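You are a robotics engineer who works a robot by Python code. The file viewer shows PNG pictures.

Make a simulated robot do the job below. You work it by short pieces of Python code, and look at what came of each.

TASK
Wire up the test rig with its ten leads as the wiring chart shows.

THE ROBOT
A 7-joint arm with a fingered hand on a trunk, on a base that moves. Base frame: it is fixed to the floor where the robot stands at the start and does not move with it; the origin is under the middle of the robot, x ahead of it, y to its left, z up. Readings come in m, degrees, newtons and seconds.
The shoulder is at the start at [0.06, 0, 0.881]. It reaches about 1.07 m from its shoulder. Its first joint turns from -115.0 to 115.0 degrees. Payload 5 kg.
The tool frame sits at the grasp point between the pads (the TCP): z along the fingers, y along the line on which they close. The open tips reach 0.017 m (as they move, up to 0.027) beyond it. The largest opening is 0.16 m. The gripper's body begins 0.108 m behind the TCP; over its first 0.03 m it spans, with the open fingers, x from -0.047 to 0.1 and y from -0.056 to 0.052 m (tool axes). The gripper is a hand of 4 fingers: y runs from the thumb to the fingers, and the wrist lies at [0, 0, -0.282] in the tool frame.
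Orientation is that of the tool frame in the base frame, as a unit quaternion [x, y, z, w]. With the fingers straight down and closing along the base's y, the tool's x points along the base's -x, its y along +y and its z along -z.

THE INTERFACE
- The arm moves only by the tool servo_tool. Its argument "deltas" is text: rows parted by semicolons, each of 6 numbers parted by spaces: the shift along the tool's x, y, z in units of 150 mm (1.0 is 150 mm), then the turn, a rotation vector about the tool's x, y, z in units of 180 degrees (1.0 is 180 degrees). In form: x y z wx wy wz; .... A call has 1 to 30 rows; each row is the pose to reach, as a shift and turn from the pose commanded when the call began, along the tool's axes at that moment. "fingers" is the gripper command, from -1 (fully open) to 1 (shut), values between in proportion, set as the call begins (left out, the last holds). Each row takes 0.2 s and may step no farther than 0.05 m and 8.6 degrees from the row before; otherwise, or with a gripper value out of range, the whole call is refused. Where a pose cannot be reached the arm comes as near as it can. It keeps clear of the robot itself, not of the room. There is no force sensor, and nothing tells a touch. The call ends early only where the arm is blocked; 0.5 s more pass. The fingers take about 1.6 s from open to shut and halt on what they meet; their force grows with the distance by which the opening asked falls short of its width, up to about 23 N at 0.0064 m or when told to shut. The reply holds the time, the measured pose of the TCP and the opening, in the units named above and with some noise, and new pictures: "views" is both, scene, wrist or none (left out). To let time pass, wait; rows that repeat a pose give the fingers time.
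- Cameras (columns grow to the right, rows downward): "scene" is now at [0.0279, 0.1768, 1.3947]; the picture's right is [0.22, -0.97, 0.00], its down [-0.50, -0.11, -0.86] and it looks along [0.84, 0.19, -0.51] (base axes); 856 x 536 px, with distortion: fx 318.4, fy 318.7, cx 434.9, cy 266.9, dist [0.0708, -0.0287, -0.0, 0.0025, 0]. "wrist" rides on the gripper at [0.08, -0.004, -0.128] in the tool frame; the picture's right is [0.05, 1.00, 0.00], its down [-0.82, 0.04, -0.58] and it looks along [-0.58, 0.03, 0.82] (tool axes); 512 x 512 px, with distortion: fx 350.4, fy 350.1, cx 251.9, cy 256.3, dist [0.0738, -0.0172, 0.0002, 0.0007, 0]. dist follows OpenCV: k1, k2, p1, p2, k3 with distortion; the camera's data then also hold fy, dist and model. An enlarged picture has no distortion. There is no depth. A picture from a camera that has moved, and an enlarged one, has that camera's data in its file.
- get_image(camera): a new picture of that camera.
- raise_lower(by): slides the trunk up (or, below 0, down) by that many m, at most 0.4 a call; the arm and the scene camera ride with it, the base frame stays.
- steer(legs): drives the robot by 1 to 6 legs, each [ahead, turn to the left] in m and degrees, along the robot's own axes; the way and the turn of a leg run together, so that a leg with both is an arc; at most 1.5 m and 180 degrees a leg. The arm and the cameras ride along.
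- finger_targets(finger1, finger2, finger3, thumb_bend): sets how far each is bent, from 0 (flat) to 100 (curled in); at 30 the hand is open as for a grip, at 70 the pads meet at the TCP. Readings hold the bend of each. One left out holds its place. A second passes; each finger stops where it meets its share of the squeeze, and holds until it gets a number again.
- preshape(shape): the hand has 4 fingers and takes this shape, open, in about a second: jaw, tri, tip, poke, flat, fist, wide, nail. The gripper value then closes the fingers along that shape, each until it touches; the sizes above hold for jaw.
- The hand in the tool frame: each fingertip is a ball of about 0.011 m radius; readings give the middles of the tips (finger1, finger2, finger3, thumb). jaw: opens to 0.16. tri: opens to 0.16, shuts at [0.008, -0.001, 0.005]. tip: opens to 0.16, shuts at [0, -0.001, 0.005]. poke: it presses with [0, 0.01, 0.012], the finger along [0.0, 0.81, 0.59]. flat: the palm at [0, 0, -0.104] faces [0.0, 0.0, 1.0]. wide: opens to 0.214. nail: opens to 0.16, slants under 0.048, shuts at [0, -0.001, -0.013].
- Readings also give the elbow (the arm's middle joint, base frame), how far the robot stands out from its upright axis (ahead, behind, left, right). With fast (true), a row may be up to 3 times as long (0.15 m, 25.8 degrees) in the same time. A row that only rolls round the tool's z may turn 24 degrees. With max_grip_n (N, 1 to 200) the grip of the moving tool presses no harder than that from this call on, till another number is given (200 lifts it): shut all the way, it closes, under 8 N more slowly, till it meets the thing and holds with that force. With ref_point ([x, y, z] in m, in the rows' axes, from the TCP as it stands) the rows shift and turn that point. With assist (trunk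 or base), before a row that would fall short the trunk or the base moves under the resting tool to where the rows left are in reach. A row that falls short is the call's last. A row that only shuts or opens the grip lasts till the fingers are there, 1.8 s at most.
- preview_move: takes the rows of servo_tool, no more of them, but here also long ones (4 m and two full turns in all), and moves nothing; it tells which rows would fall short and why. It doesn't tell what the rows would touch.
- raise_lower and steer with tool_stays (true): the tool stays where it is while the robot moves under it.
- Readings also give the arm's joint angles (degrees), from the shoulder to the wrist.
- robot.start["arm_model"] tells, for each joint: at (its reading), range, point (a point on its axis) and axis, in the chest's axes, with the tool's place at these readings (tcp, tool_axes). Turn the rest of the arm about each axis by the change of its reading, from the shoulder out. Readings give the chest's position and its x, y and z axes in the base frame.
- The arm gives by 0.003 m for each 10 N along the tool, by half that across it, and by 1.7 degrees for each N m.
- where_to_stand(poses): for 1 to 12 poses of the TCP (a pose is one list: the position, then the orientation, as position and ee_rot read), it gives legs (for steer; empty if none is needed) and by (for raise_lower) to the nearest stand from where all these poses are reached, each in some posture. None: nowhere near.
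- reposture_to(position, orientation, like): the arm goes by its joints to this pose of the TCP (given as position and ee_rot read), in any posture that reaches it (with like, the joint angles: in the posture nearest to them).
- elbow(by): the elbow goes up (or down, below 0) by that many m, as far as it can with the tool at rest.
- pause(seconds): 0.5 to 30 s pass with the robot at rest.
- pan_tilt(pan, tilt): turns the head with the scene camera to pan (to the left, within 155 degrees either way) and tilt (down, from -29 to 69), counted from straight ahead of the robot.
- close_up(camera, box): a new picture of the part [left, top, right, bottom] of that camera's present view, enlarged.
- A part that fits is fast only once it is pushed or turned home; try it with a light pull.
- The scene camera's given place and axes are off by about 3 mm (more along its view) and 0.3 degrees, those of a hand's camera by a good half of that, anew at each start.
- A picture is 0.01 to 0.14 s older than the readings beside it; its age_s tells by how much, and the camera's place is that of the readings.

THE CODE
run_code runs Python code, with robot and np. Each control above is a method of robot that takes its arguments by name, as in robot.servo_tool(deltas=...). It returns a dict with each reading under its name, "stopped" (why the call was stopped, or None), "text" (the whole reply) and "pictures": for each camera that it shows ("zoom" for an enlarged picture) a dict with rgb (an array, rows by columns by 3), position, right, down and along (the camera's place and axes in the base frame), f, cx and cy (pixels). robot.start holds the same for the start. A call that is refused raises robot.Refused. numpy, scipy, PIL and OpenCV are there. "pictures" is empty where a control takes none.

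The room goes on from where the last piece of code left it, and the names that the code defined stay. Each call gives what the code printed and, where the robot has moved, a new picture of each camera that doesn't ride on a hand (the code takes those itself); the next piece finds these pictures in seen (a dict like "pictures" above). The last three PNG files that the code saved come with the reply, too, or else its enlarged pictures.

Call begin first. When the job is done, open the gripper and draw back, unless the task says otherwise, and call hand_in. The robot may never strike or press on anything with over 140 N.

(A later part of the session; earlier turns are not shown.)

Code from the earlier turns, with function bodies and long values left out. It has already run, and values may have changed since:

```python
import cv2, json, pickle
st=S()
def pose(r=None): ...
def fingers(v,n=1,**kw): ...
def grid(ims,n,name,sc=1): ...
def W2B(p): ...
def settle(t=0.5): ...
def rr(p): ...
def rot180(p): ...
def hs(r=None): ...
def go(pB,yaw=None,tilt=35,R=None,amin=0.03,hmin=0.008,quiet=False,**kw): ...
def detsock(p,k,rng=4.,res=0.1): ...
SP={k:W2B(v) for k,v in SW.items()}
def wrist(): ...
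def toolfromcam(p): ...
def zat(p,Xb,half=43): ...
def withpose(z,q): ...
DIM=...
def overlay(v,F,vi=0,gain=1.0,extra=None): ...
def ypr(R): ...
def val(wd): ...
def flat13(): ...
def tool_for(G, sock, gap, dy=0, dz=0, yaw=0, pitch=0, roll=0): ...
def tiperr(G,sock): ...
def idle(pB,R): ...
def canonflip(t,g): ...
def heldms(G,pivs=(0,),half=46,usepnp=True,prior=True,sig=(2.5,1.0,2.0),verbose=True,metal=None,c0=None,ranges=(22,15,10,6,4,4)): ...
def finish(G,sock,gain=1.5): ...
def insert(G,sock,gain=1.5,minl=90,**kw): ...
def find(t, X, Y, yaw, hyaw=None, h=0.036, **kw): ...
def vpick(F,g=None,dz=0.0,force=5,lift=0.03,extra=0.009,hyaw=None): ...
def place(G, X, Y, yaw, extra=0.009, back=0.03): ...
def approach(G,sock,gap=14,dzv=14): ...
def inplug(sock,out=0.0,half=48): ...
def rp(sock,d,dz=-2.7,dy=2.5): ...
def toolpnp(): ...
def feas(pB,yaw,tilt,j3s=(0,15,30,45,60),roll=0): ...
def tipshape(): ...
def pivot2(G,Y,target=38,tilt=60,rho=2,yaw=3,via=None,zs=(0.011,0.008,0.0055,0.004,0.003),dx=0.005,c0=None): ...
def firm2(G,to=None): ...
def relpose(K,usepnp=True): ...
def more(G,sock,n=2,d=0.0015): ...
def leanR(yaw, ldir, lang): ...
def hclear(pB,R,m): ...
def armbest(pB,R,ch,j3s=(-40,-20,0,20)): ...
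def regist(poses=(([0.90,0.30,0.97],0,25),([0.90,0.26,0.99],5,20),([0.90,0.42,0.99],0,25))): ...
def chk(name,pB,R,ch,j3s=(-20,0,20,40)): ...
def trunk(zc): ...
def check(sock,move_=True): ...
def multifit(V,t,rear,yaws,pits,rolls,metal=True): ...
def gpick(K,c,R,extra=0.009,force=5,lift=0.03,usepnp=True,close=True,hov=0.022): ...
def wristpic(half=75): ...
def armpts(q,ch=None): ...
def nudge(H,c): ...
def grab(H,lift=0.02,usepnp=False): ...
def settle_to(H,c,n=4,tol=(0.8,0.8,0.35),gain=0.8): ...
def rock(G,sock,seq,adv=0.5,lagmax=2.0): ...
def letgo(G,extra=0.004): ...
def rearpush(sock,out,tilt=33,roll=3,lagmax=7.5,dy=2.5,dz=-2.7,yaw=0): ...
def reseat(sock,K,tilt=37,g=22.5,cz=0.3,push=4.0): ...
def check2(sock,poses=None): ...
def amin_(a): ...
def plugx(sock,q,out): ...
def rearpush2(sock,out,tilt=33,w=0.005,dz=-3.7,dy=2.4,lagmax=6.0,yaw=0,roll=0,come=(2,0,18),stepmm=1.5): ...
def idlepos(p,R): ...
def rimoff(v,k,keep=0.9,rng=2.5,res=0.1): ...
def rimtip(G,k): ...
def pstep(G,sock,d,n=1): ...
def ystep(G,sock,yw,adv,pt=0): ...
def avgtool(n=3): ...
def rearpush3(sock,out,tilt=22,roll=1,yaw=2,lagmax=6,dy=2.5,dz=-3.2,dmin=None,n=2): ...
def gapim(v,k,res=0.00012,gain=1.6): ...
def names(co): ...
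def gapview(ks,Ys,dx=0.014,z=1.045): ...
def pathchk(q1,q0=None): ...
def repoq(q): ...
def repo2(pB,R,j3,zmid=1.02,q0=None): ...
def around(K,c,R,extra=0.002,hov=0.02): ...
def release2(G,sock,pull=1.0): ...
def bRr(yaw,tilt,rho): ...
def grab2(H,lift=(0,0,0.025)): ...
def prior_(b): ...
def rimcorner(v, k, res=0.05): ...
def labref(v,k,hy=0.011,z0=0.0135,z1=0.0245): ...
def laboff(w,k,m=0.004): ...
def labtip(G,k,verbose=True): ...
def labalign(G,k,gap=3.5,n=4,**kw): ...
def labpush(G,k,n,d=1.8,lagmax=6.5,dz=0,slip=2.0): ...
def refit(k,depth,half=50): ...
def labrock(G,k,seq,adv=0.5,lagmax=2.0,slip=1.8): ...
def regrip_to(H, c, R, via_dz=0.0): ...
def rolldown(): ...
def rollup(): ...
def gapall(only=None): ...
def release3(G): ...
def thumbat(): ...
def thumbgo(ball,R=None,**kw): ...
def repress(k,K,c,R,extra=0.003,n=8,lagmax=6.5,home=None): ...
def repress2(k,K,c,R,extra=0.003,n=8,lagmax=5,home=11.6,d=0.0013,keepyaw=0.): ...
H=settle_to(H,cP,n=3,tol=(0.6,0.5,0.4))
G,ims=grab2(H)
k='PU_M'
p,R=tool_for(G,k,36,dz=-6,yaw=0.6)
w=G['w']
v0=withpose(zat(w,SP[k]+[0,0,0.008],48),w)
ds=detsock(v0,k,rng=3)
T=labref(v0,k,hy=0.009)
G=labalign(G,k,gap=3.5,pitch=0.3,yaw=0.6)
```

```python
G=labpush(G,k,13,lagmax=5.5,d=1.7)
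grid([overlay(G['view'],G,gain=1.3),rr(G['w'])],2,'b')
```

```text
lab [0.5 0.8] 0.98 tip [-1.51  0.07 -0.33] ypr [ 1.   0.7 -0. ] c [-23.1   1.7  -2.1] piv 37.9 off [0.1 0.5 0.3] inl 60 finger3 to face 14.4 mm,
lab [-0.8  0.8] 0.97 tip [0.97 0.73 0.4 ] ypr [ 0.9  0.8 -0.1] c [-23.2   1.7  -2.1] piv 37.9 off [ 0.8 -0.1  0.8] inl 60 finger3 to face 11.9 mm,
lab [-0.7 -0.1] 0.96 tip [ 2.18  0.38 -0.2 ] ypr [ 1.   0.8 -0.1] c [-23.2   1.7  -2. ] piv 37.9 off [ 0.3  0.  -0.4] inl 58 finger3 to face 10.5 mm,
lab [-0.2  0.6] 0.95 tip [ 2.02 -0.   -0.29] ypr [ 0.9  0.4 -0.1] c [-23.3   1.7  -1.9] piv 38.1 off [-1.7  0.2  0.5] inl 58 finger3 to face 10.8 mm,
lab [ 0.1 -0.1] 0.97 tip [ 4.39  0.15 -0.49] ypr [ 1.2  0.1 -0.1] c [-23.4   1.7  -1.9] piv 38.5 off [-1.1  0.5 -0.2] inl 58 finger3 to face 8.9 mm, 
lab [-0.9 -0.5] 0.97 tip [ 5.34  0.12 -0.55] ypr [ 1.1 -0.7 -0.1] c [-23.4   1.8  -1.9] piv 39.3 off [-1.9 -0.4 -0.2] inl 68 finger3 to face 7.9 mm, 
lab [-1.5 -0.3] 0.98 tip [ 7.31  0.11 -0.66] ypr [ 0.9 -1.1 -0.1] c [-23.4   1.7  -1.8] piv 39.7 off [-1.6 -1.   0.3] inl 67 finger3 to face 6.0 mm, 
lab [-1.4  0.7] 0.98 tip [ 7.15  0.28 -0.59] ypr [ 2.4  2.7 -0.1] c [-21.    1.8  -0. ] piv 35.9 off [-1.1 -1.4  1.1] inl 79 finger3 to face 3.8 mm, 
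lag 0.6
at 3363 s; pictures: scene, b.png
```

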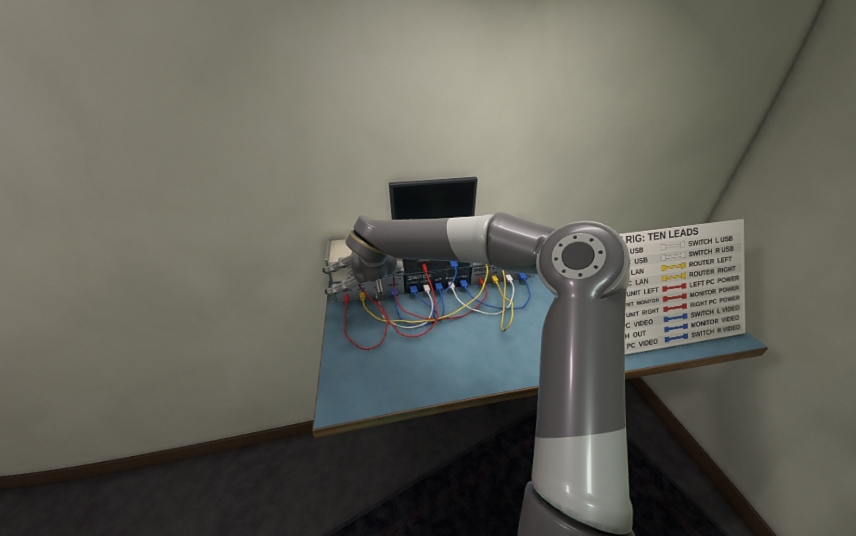

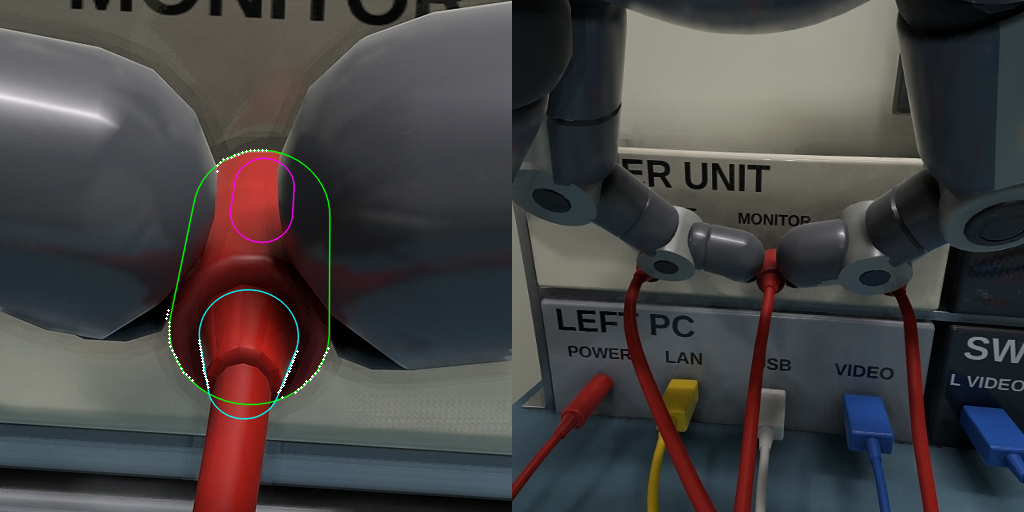

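```python
release3(G)
Y=SP[k][1]
K,ims=check2(k,poses=(([0.93,Y,1.01],0,15),([0.92,Y-0.033,1.01],20,22)))
grid(ims,2,'c')
e=(W2B(K['p'])-SP[k])*1000
if -8<e[0]<-2 and abs(e[1])<2 and abs(e[2])<3:
    G=repress2(k,K,(-23.3,2.4,-2.3),bRr(2.0,41,0),n=9,keepyaw=0.7)
```

```text
P front [0.9889 0.6575 0.9534] yaw,pitchup,roll [ 2.9 -0.1  0. ] med 0.59 inl 258/315
PU_M [-4.5 -0.8  0.2]
ypr [ 2.7  1.8 -0.2] inl 108/113 c [-24.6   2.4  -1.2] piv 39.2 side 0.6 roll -0.0 off [ 0.4  0.5 -1. ] pnp 0
ypr [ 2.6  1.8 -0.3] inl 101/105 c [-23.8   2.5  -2.1] piv 39.2 side 0.6 roll -0.0 off [-0.6 -2.1  0.7] pnp 0
finger3 to face 8.7 mm, finger1 over bench 81.2 mm [  34.   46.   74.   98. -103.   59.  -37.]
ypr [ 2.2  3.6 -0.2] inl 66/69 c [-23.4   1.9  -1.4] piv 37.4 side 0.2 roll -0.0 off [-0.6 -2.5  0.5] pnp 0
[ 5.2 -2.1  0.6]
  yw -1.1 pt -2.5 s 0.0 tip [ 5.8  0.1 -0.1] ypr [ 0.8  1.6 -0.2] c [-23.6   2.   -1.3] piv 37.1 off [-0.2 -0.  -0.2]
tip [ 6.   0.1 -0.2] off [-1.3 -0.1 -0.2] c [-23.7   2.   -1.4] piv 37.2
tip [ 7.1 -0.5  0.3] off [-0.6 -1.   0.5] c [-22.8   2.1  -0.3] piv 35.9
tip [ 6.8 -0.4  0.3] off [-1.9 -0.9  0.6] c [-22.5   2.   -0.5] piv 36.1
tip [ 7.2 -0.8 -0.5] off [-0.9 -1.2 -0.2] c [-20.5   2.2   0.5] piv 34.3
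[ 1.9  4.5 -0. ] finger3 to face 1.6 mm, finger1 over bench 83.1 mm
at 3390 s; pictures: scene, c.png, b.png
```

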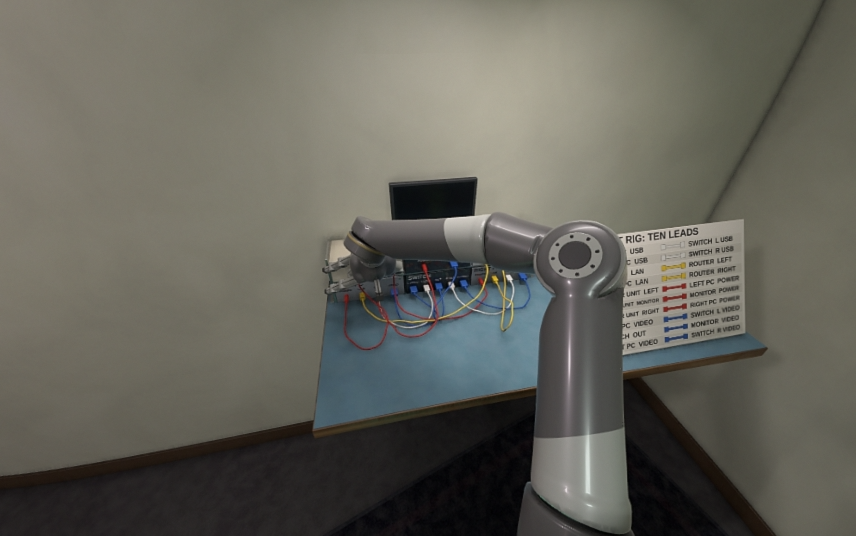

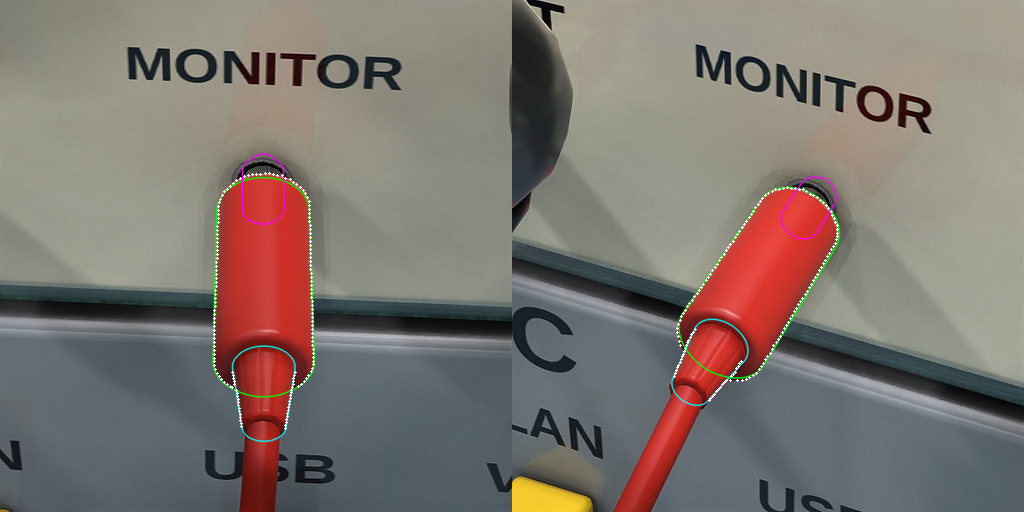

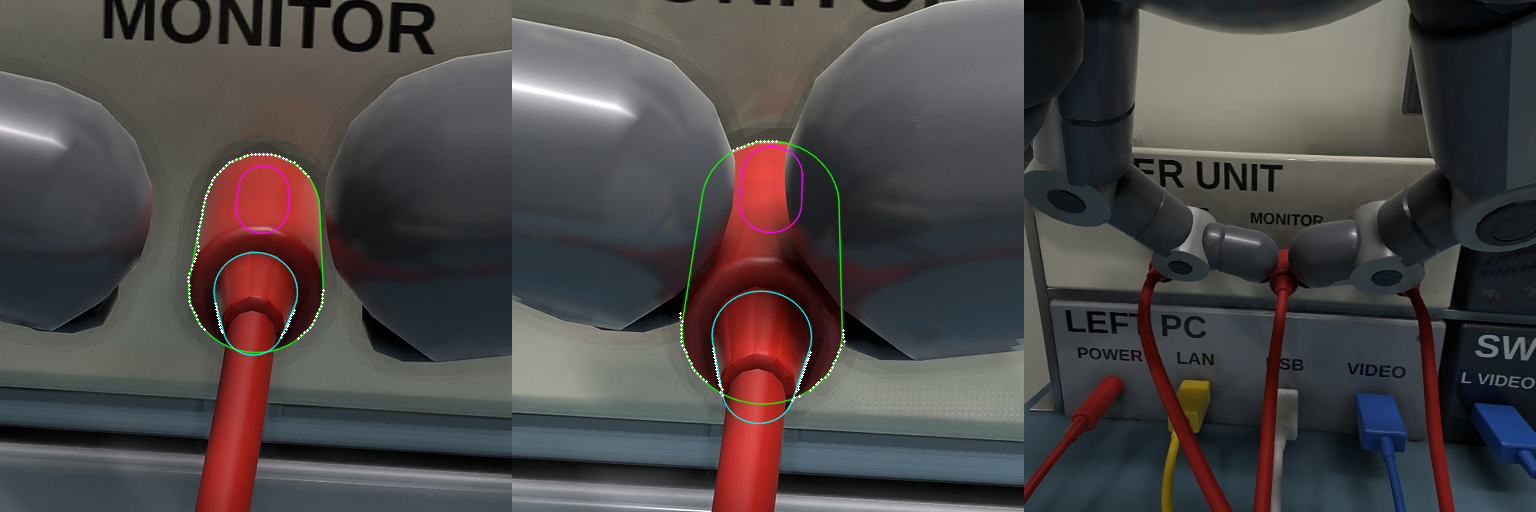

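```python
release3(G)
K,ims=check2(k,poses=(([0.93,Y,1.01],0,15),([0.92,Y-0.033,1.01],20,22)))
grid(ims,2,'c')
c_=(-23.6,2.2,-3.4)
H=around(K,c_,bRr(1.8,42,0),extra=0.003); H=settle_to(H,c_,n=3,tol=(0.6,0.5,0.4)); print(idle(W2B(st.cp),st.cR)); hs()
grid([overlay(H['view'],H,gain=1.3),rr(H['w'])],2,'b')
```

```text
P front [0.9905 0.6582 0.9527] yaw,pitchup,roll [1.8 3.6 0. ] med 0.47 inl 266/317
PU_M [-2.8 -0.1 -0.4]
ypr [1.9 3.8 0. ] inl 119/122 c [-24.7   2.4  -2.8] piv 38.2 side 0.1 roll -0.0 off [-0.5 -0.5  0.9] pnp 0
ypr [1.9 3.8 0. ] inl 111/114 c [-24.4   2.4  -3.1] piv 38.2 side 0.0 roll 0.0 off [-1.1 -0.3  1. ] pnp 0
ypr [ 1.8  3.8 -0.1] inl 113/121 c [-23.3   2.2  -3.1] piv 38.2 side 0.0 roll 0.0 off [-1.2 -0.6  1.2] pnp 0
finger3 to face 7.0 mm, finger1 over bench 74.7 mm
w 0.1306 bend [2.0, 72.0, 0.0, 57.0] [[0.0302, 0.1213, -0.0124], [-0.0001, 0.0181, -0.0116], [-0.03, 0.1255, -0.0162], [0.0001, -0.0203, -0.0147]]
at 3413 s; pictures: scene, c.png, b.png
```

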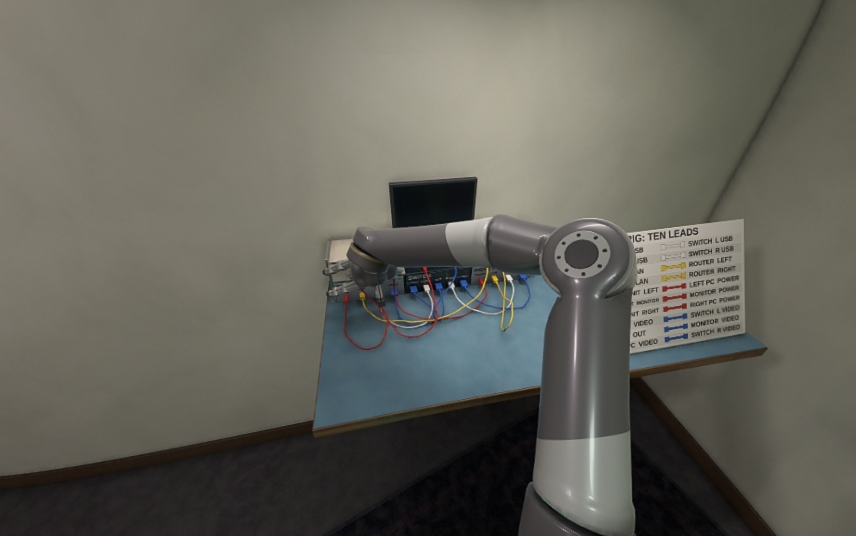

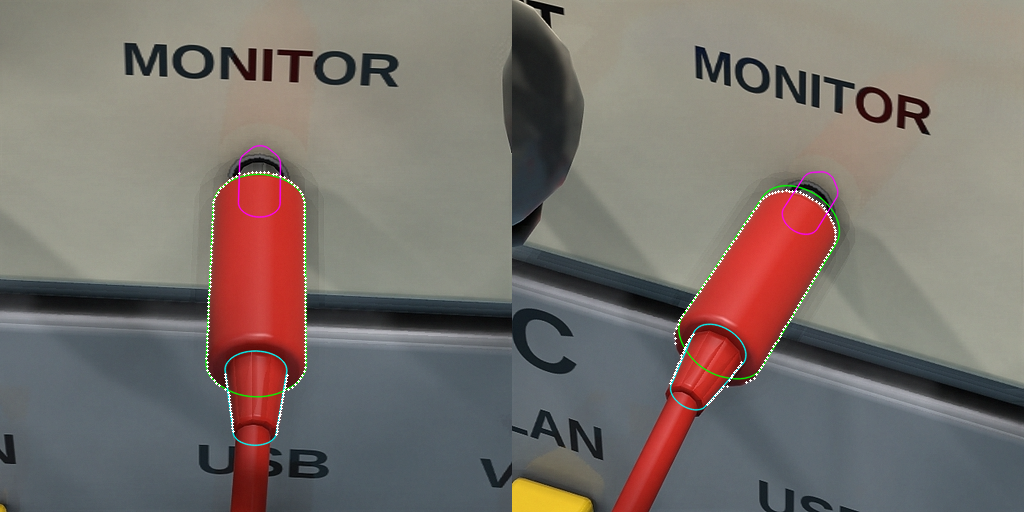

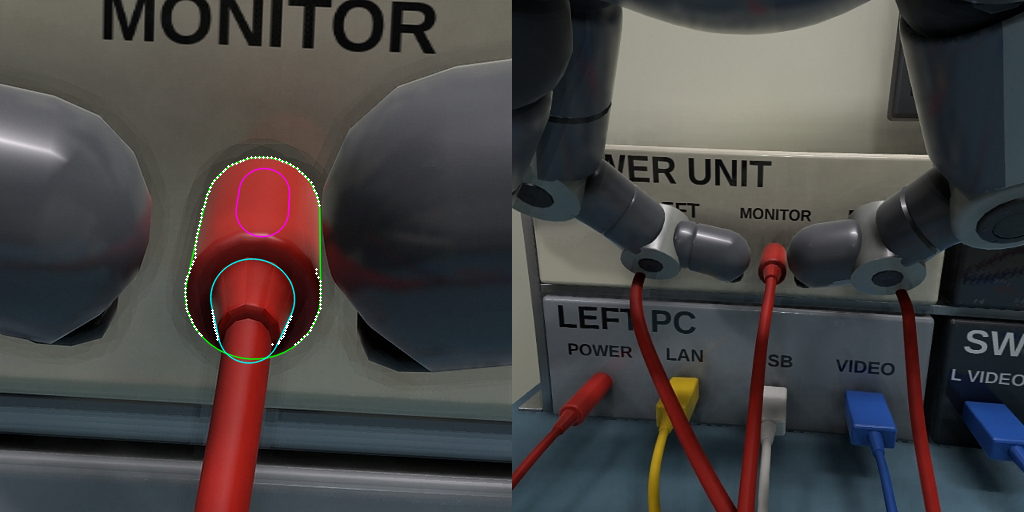

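```python
fingers(1,2,max_grip_n=200); flat13(); hs()
G=heldms(H,(0,-3),sig=(1,1,1),ranges=(12,8,6,4,4)); print(np.round(tiperr(G,k),1)); yw,pit,_=ypr(G['R'])
G=rock(G,k,[((0.7-yw)*0.6,-(pit-1)*0.6)],adv=0); c00=G['c'].copy(); off0=G['off'][0]
for i in range(8):
    go(W2B(st.cp)+[0.0012,0,-0.0002],step=0.001,hmin=-0.03,quiet=True); G=heldms(G,verbose=False,c0=c00,sig=(0.7,0.7,0.7),ranges=(12,8,6,4,4)); lag=off0-G['off'][0]
    print('tip',np.round(tiperr(G,k),1),'off',np.round(G['off'],1),'c',np.round(G['c'],1),'piv %.1f'%G['piv'],ypr(G['R']))
    if lag>5 or np.abs(G['c']-c00).max()>1.8 or (tiperr(G,k)[0]>11.6 and lag>2.5): break
print(idle(W2B(G['tool'][0]),G['tool'][1])); grid([overlay(G['view'],G,gain=1.3),rr(G['w'])],2,'b')
```

```text
w 0.1245 bend [4.0, 74.0, 2.0, 86.0] [[0.0304, 0.1208, -0.0111], [0.0002, 0.0118, -0.0125], [-0.0292, 0.1243, -0.015], [0.0007, -0.0152, -0.0139]]
ypr [1.2 5.3 0. ] inl 56/57 c [-23.5   1.5  -3.3] piv 36.7 side -0.6 roll 0.1 off [ 0.2 -1.   0.2] pnp 0
[ 7.3 -0.8  0.2]
  yw -0.3 pt -2.6 s 0.0 tip [ 6.1  0.8 -0.2] ypr [1.3 4.  0. ] c [-23.3   1.7  -2.8] piv 35.3 off [-0.7  0.5 -0.2]
tip [ 6.3  0.8 -0.2] off [-1.7  0.5 -0. ] c [-23.3   1.7  -2.7] piv 35.1 [1.3 4.2 0. ]
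tip [ 7.4  0.  -0.2] off [-1.  -0.6  0.4] c [-22.5   1.7  -1.5] piv 33.2 [1.9 6.1 0.1]
tip [ 8.   1.5 -0.6] off [-0.5  1.3 -0.2] c [-21.6   1.6  -0.7] piv 30.9 [1.2 8.6 0.1]
finger3 to face 1.6 mm, finger1 over bench 75.5 mm
at 3424 s; pictures: scene, b.png
```

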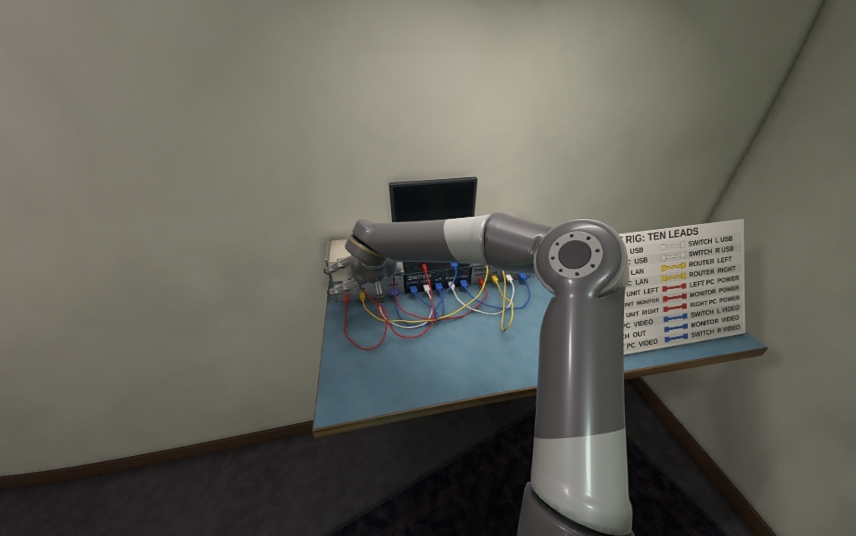

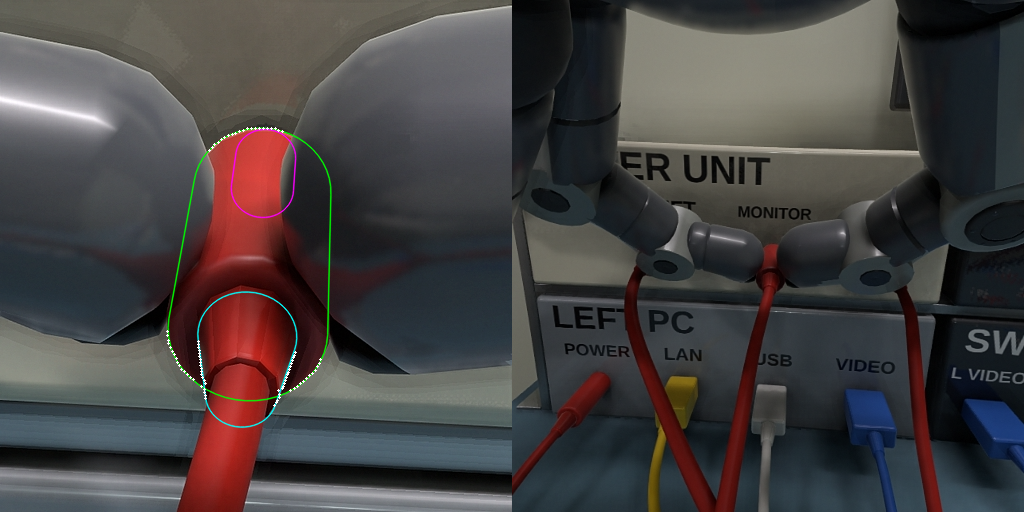

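```python
release3(G)
K,ims=check2(k,poses=(([0.93,Y,1.01],0,15),([0.92,Y-0.033,1.01],20,22)))
grid(ims,2,'c')
c_=(-23.8,2.2,-2.0)
go([0.92,Y,1.0],R=bRr(1.2,45,0),step=0.01,hmin=-0.03)
H=around(K,c_,bRr(1.2,52,0),extra=0.003); H=settle_to(H,c_,n=3,tol=(0.8,0.5,0.4)); print(idle(W2B(st.cp),st.cR),np.round(st.r['joint angles'])); hs()
grid([overlay(H['view'],H,gain=1.3),rr(H['w'])],2,'b')
```

```text
P front [0.9903 0.6577 0.951 ] yaw,pitchup,roll [0.9 6.6 0. ] med 0.29 inl 318/328
PU_M [-3.  -0.6 -2.1]
at [0.9195 0.6589 1.0005] q [  42.   36.   79.  107. -100.   55.  -29.] arm ('rig', 0.208) err [-0.5  0.5  0.5]
ypr [ 0.9  6.3 -0.1] inl 108/109 c [-24.8   0.7  -1.9] piv 45.7 side -0.2 roll 0.0 off [-1.3 -1.7  2. ] pnp 0
ypr [ 1.   6.3 -0.1] inl 90/91 c [-24.4   1.7  -2.1] piv 45.6 side -0.4 roll 0.0 off [-1.3 -0.6  1. ] pnp 0
ypr [ 1.   6.3 -0. ] inl 82/83 c [-24.2   2.3  -2.4] piv 45.6 side -0.4 roll 0.0 off [-1.7 -0.5  0.7] pnp 0
finger3 to face 11.1 mm, finger1 over bench 69.5 mm [  34.   42.   69.  108. -120.   52.  -13.]
w 0.1304 bend [3.0, 72.0, 0.0, 57.0] [[0.0297, 0.1218, -0.0121], [-0.0001, 0.0178, -0.0119], [-0.031, 0.1263, -0.0164], [0.0005, -0.0197, -0.0138]]
at 3452 s; pictures: scene, c.png, b.png
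```

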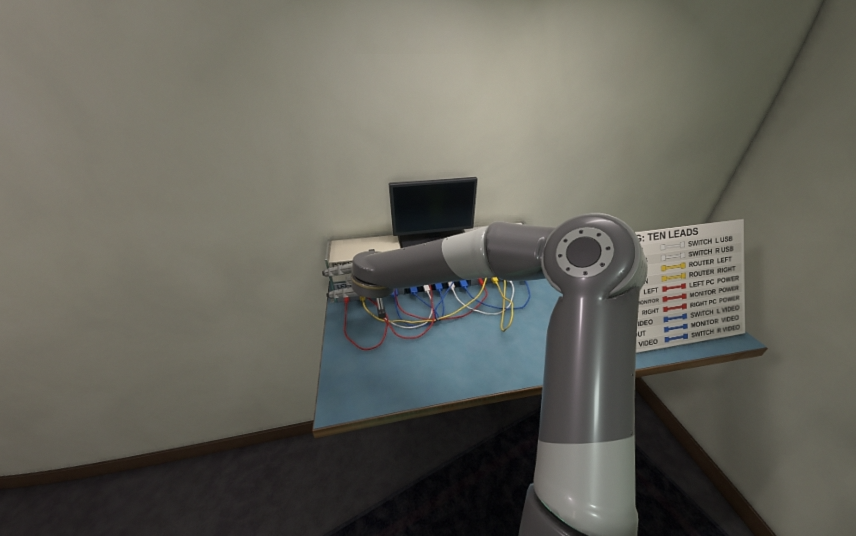

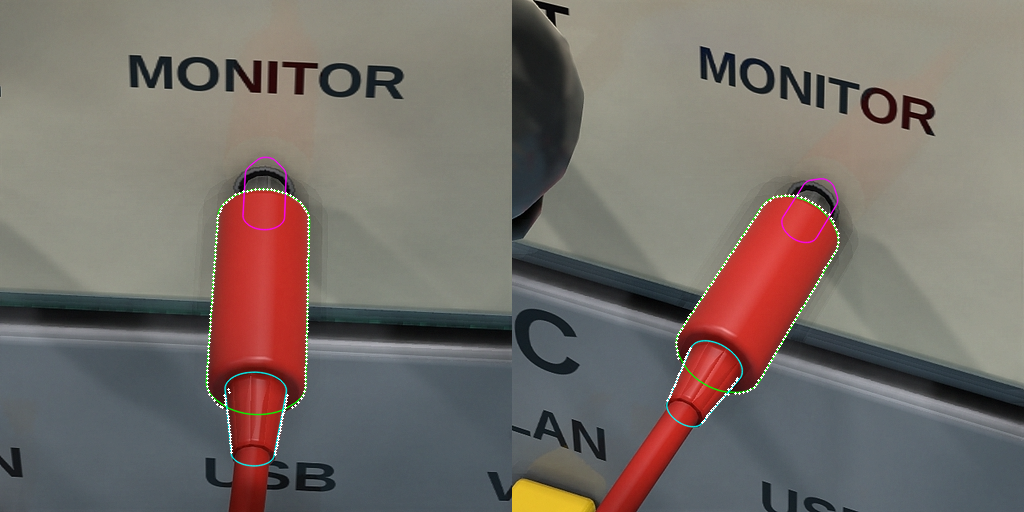

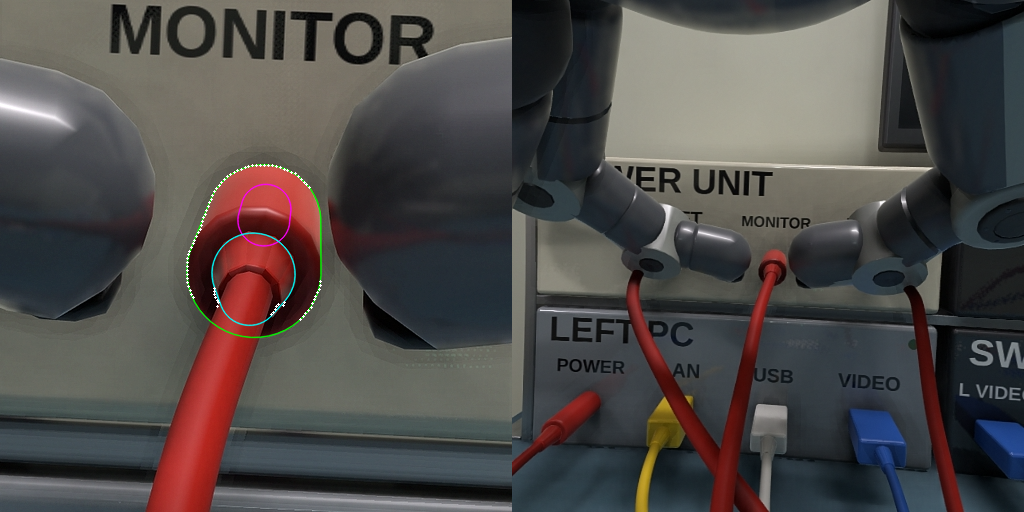

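```python
fingers(1,2,max_grip_n=200); flat13(); hs()
G=heldms(H,(0,-3),sig=(1,1,1),ranges=(12,8,6,4,4)); print(np.round(tiperr(G,k),1)); i0=overlay(G['view'],G,gain=1.3)
c00=G['c'].copy()
for i in range(5):
    pit=ypr(G['R'])[1]
    if pit<1.0: break
    G=rock(G,k,[(0,-min(pit*0.4,1.5))],adv=0)
    go(W2B(st.cp)+[0,0,0.0005],step=0.001,hmin=-0.03,quiet=True); G=heldms(G,c0=c00,sig=(0.7,0.7,0.7),ranges=(12,8,6,4,4)); print(np.round(tiperr(G,k),1))
    if np.abs(G['c']-c00).max()>1.5: break
print(idle(W2B(G['tool'][0]),G['tool'][1])); grid([i0,overlay(G['view'],G,gain=1.3),rr(G['w'])],3,'b')
```

```text
w 0.1261 bend [3.0, 74.0, 0.0, 86.0] [[0.0302, 0.122, -0.0124], [-0.0003, 0.0127, -0.0114], [-0.03, 0.1262, -0.0163], [-0.0004, -0.0161, -0.0135]]
ypr [ 0.2  6.3 -0. ] inl 40/41 c [-24.2   1.9  -2.8] piv 45.7 side -0.9 roll 0.1 off [-1.6 -0.4  0.1] pnp 0
[ 6.  -0.1  0. ]
  yw 0.0 pt -1.5 s 0.0 tip [ 7.5 -0.3 -0.1] ypr [-0.5  5.9  0.2] c [-24.2   2.   -2.7] piv 44.7 off [ 0.  -0.1 -0.4]
ypr [-0.5  5.9  0.2] inl 45/47 c [-24.3   1.9  -2.7] piv 44.7 side -1.7 roll 0.2 off [ 0.1 -0.1 -0.9] pnp 0
[ 7.6 -0.3 -0.1]
  yw 0.0 pt -1.5 s 0.0 tip [ 5.5 -0.3  1.2] ypr [-0.7  4.9 -0. ] c [-24.3   1.9  -2.7] piv 44.1 off [-2.   0.   0.4]
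ypr [-0.6  3.3  0. ] inl 40/43 c [-24.2   1.9  -2.5] piv 45.7 side -1.9 roll 0.2 off [-0.1  0.5 -0.9] pnp 0
[ 7.5  0.3 -0.6]
  yw 0.0 pt -1.3 s 0.0 tip [ 7.2 -0.5  0.2] ypr [-0.9  1.9  0.1] c [-24.3   1.9  -2.4] piv 46.1 off [-0.4 -0.1  0.3]
ypr [0.3 1.9 0.1] inl 37/41 c [-24.1   1.9  -2.4] piv 46.1 side -0.8 roll 0.1 off [-1.1 -1.2  0.5] pnp 0
[ 6.4 -0.9  0.9]
  yw 0.0 pt -0.8 s 0.0 tip [ 5.9 -0.7  0.2] ypr [-0.2  0.3 -0.1] c [-24.1   1.9  -2.4] piv 46.5 off [-1.7 -0.7  0.4]
ypr [-0.2  0.3 -0.1] inl 40/43 c [-24.1   1.9  -2.4] piv 46.5 side -1.4 roll 0.1 off [-1.6 -0.8 -0.1] pnp 0
[ 5.9 -0.7  0.3]
finger3 to face 10.7 mm, finger1 over bench 76.2 mm
at 3467 s; pictures: scene, b.png
```

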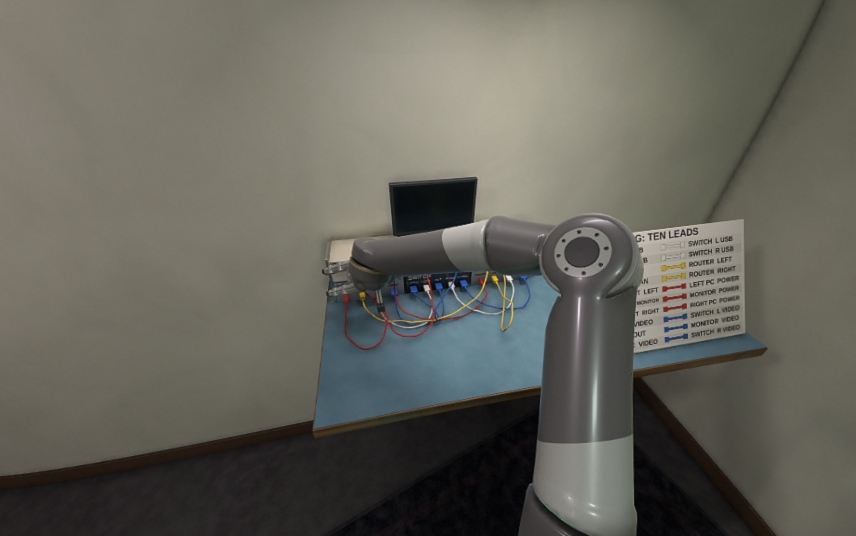

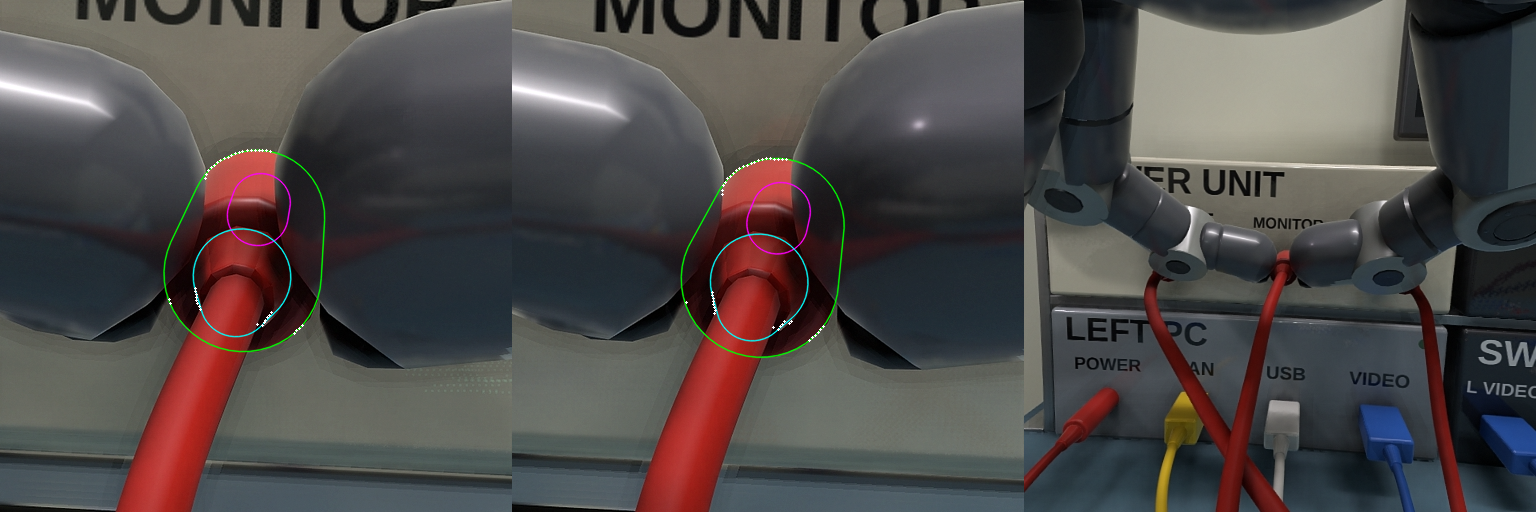

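```python
c00=G['c'].copy(); off0=-0.8
for i in range(10):
    go(W2B(st.cp)+[0.0012,0,0.0],step=0.001,hmin=-0.03,quiet=True); G=heldms(G,verbose=False,c0=c00,sig=(0.7,0.7,0.7),ranges=(12,8,6,4,4)); lag=off0-(G['off'][0]+W2B(pose()[0]-st.cp)[0]*1000)/2
    print('tip',np.round(tiperr(G,k),1),'off',np.round(G['off'],1),'lag %.1f'%lag,'c',np.round(G['c'],1),'piv %.1f'%G['piv'],ypr(G['R']))
    if lag>5 or np.abs(G['c']-c00).max()>1.8 or (tiperr(G,k)[0]>11.6 and lag>2.5): break
print(idle(W2B(G['tool'][0]),G['tool'][1])); grid([overlay(G['view'],G,gain=1.3),rr(G['w'])],2,'b')
```

```text
tip [ 6.1 -0.7  0.2] off [-2.5 -0.8  0. ] lag 1.4 c [-24.    1.9  -2.3] piv 46.5 [-0.2  0.3 -0.1]
tip [ 7.9 -1.3 -0.4] off [-1.9 -1.4 -0.4] lag 1.6 c [-24.    1.9  -2.2] piv 46.7 [-0.1  0.2 -0.1]
tip [12.1  0.3 -1.1] off [1.  0.2 0.4] lag -0.8 c [-24.    1.6  -1.9] piv 49.1 [-0.5 -2.1 -0. ]
tip [12.1  1.  -0.8] off [-0.1  0.1  0.4] lag 0.3 c [-23.8   3.3  -1.2] piv 47.2 [ 3.7 -0.2 -0. ]
tip [13.   1.6 -2.3] off [ 0.   0.2 -0.9] lag -0.2 c [-23.4   3.   -0.4] piv 46.0 [ 4.3  0.9 -0. ]
finger3 to face 3.2 mm, finger1 over bench 75.3 mm
at 3472 s; pictures: scene, b.png
```

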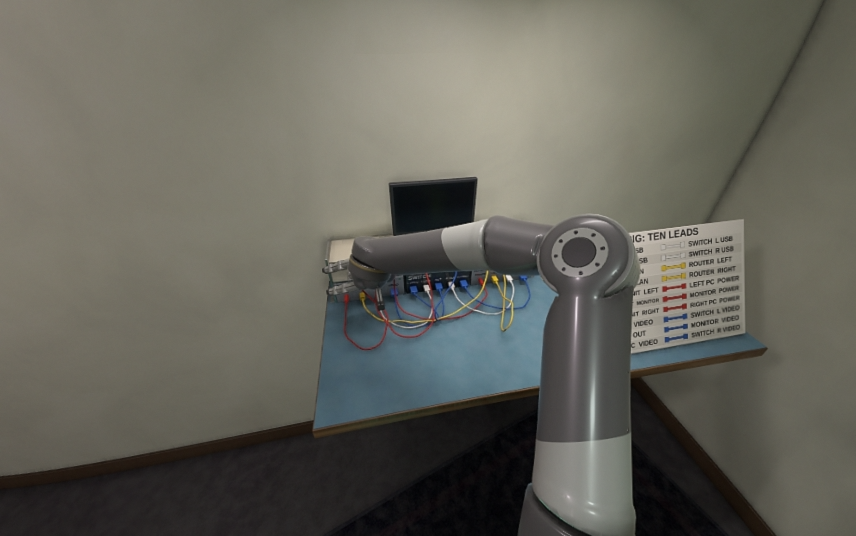

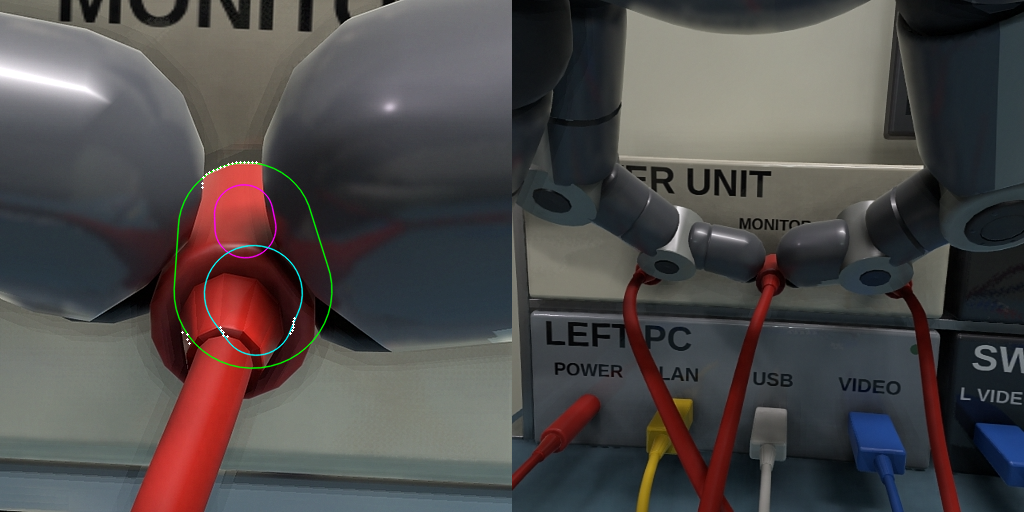

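```python
release3(G)
K,ims=check2(k,poses=(([0.93,Y,1.01],0,15),([0.92,Y-0.033,1.01],20,22)))
grid(ims,2,'c')
print(DIM['P'])
```

```text
P front [0.9901 0.6583 0.9522] yaw,pitchup,roll [0.6 4.5 0. ] med 0.38 inl 301/326
PU_M [-3.2 -0.  -1. ]
{'L': 27.3, 'W': 12, 'H': 12, 'ML': 9.0, 'MW': 5.45, 'MH': 5.45}
at 3483 s; pictures: scene, c.png
```

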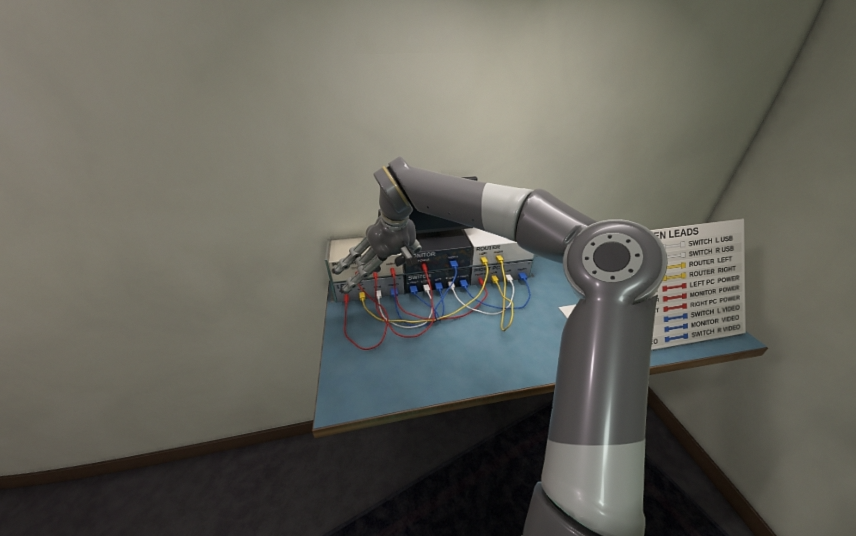

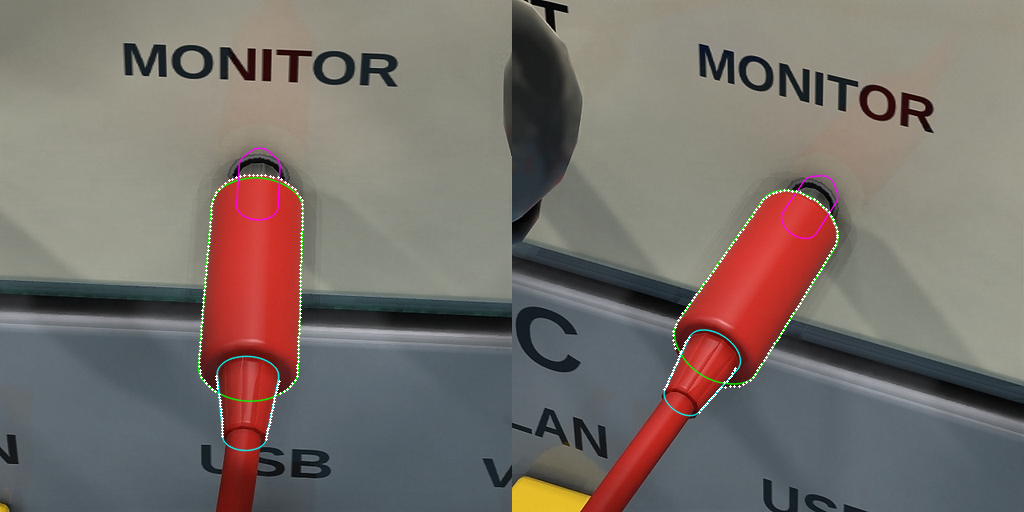

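```python
c_=(-30.0,2.2,-11.5)
go([0.925,Y,1.0],R=bRr(1.8,30,0),step=0.01,hmin=-0.03)
H=around(K,c_,bRr(1.8,30,0),extra=0.003,hov=0.028); H=settle_to(H,c_,n=3,tol=(0.8,0.5,0.5)); print(idle(W2B(st.cp),st.cR),np.round(st.r['joint angles'])); hs()
grid([overlay(H['view'],H,gain=1.3),rr(H['w'])],2,'b')
```

```text
at [0.9248 0.6572 0.9995] q [ 35.  41.  76.  92. -83.  70. -57.] arm ('rig', 0.191) err [-0.2 -1.1 -0.5]
ypr [ 0.4  5.6 -0. ] inl 150/153 c [-31.8   2.6  -8.2] piv 24.4 side -1.4 roll 0.1 off [-0.7 -0.6  0.5] pnp 0
ypr [ 0.5  5.7 -0. ] inl 146/148 c [-31.9   2.9  -9.6] piv 24.4 side -1.6 roll 0.2 off [-2.5  0.2  2.4] pnp 0
ypr [ 0.5  5.9 -0.1] inl 140/141 c [-31.1   2.7 -10.2] piv 24.3 side -1.6 roll 0.2 off [-3.7  0.5  4.1] pnp 0
ypr [0.5 5.8 0. ] inl 144/145 c [-29.9   2.5 -10.7] piv 24.4 side -1.6 roll 0.2 off [-2.7  0.3  3. ] pnp 0
finger3 to face 4.1 mm, finger1 over bench 72.4 mm [ 29.  47.  70.  89. -88.  66. -54.]
w 0.1334 bend [0.0, 72.0, 0.0, 58.0] [[0.03, 0.1265, -0.016], [-0.0001, 0.0178, -0.0122], [-0.0302, 0.1258, -0.0171], [0.0003, -0.0189, -0.0134]]
at 3495 s; pictures: scene, b.png
```

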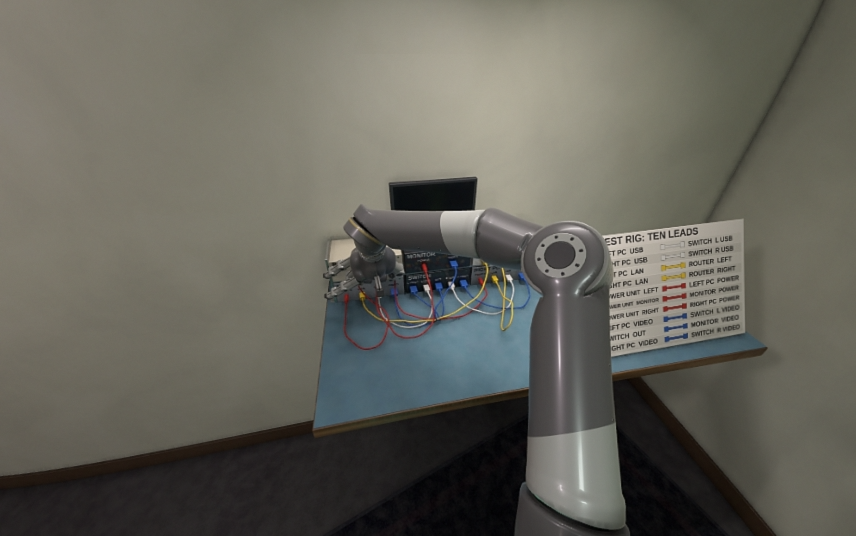

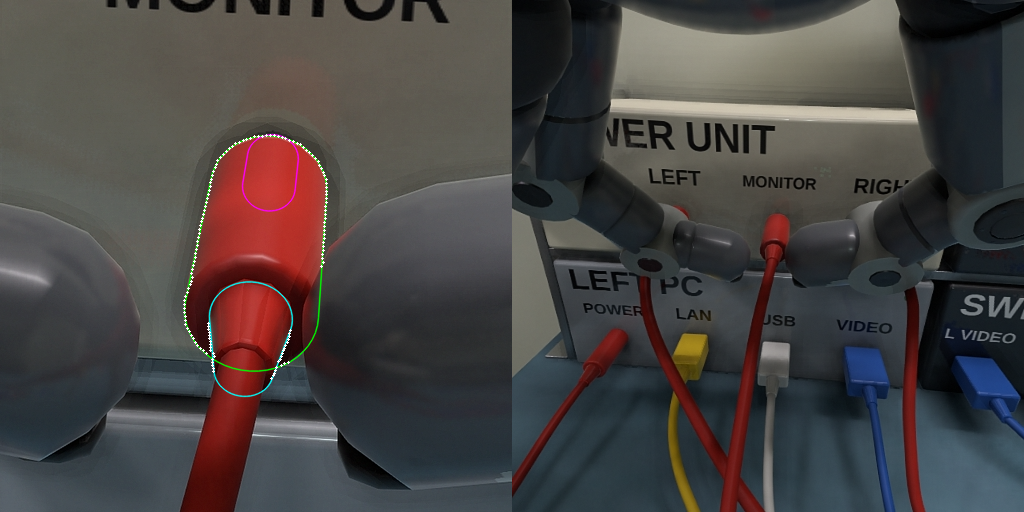

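```python
go(W2B(st.cp)+[-0.002,0,0.002],step=0.001,hmin=-0.03,quiet=True)
fingers(val(0.004),3,max_grip_n=200); flat13(); hs()
kw=dict(half=50,prior=False,usepnp=False,sig=(1.2,1.2,1.2),ranges=(12,8,6,4,4))
G=heldms(H,**kw); ims=[overlay(G['view'],G,gain=1.3)]
for i in range(2):
    go(W2B(st.cp)+[0,0,0.0015],step=0.001,hmin=-0.03,quiet=True); G=heldms(G,**kw); print(np.round(tiperr(G,k),1)); ims.append(overlay(G['view'],G,gain=1.3))
grid(ims+[rr(G['w'])],2,'b')
```

```text
w 0.1238 bend [3.0, 74.0, 0.0, 86.0] [[0.0304, 0.1204, -0.0112], [0.0, 0.0132, -0.012], [-0.03, 0.1262, -0.0157], [0.0005, -0.0137, -0.0142]]
ypr [ 4.8  7.3 -0. ] inl 64/80 c [-30.1   2.7 -11.4] piv 22.8 side 2.9 roll -0.4 off [-0.5 -1.  -0. ] pnp 0
ypr [4.1 6.  0.1] inl 59/71 c [-29.8   2.4 -11.2] piv 24.0 side 2.2 roll -0.2 off [-1.3  0.6 -0.6] pnp 0
[ 6.   1.6 -0.4]
ypr [ 0.9 -2.  -0. ] inl 85/88 c [-28.2   0.8 -13.9] piv 31.9 side -1.0 roll -0.0 off [-1.2  0.1  0.4] pnp 0
[ 6.2  0.6 -0.5]
at 3505 s; pictures: scene, b.png
```

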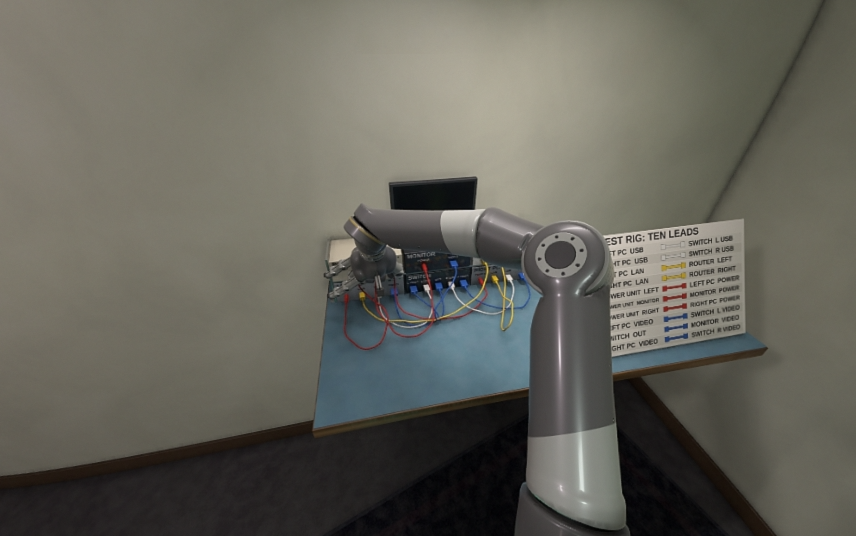

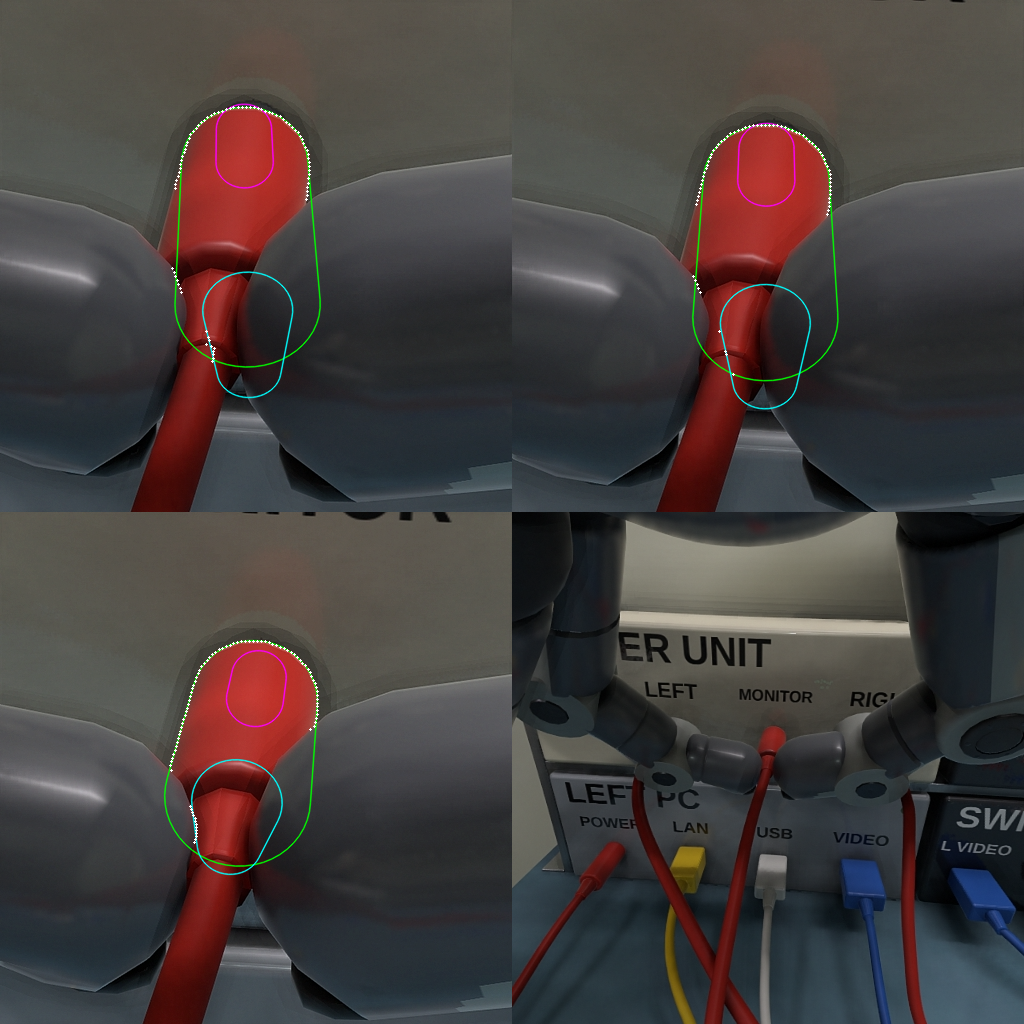

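```python
go(W2B(st.cp),R=bRr(2.6,30,0),step=0.001,astep=1,hmin=-0.03,quiet=True)
ims=[]
def shot(k):
    settle(); w=wrist(); o,s_=laboff(w,k); t_,R_=toolfromcam(w); v=rot180(withpose(zat(w,SP[k]-[0.015,0,0],50),w))
    lag=-(W2B(t_-st.cp)*1000+W2B(pose()[0]-st.cp)*1000)/2
    print('tool',np.round((W2B(t_)-SP[k])*1000-o,1),'lab %.2f'%s_,'lag',np.round(lag,1),idle(W2B(t_),R_)[:24],[st.r['fingertips'][i][1] for i in (1,3)])
    return np.clip(v['rgb']*1.4,0,255).astype(np.uint8),lag[0]
im,l0=shot(k); ims.append(im)
for i in range(5):
    go(W2B(st.cp)+[0.0013,0,0],step=0.001,hmin=-0.03,quiet=True); im,l=shot(k); ims.append(im)
    if l>5: break
grid(ims,3,'b')
```

```text
tool [-30.9   0.8 -14.3] lab 0.98 lag [1.5 0.5 0.9] finger3 to face 8.1 mm,  [0.0132, -0.0137]
tool [-30.7   0.8 -14.3] lab 0.99 lag [2.6 0.4 0.8] finger3 to face 7.9 mm,  [0.0132, -0.0137]
tool [-29.6   1.  -14.3] lab 0.98 lag [2.2 0.6 0.1] finger3 to face 6.9 mm,  [0.0132, -0.0137]
tool [-29.7   1.  -13.9] lab 0.99 lag [ 3.3  0.4 -0.6] finger3 to face 7.0 mm,  [0.0132, -0.0137]
tool [-29.2   1.4 -13.5] lab 0.99 lag [ 4.1  0.1 -0.2] finger3 to face 6.4 mm,  [0.0132, -0.0137]
tool [-28.7   1.3 -13.4] lab 0.99 lag [ 4.8  0.5 -0.5] finger3 to face 6.2 mm,  [0.0132, -0.0137]
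at 3512 s; pictures: scene, b.png
```

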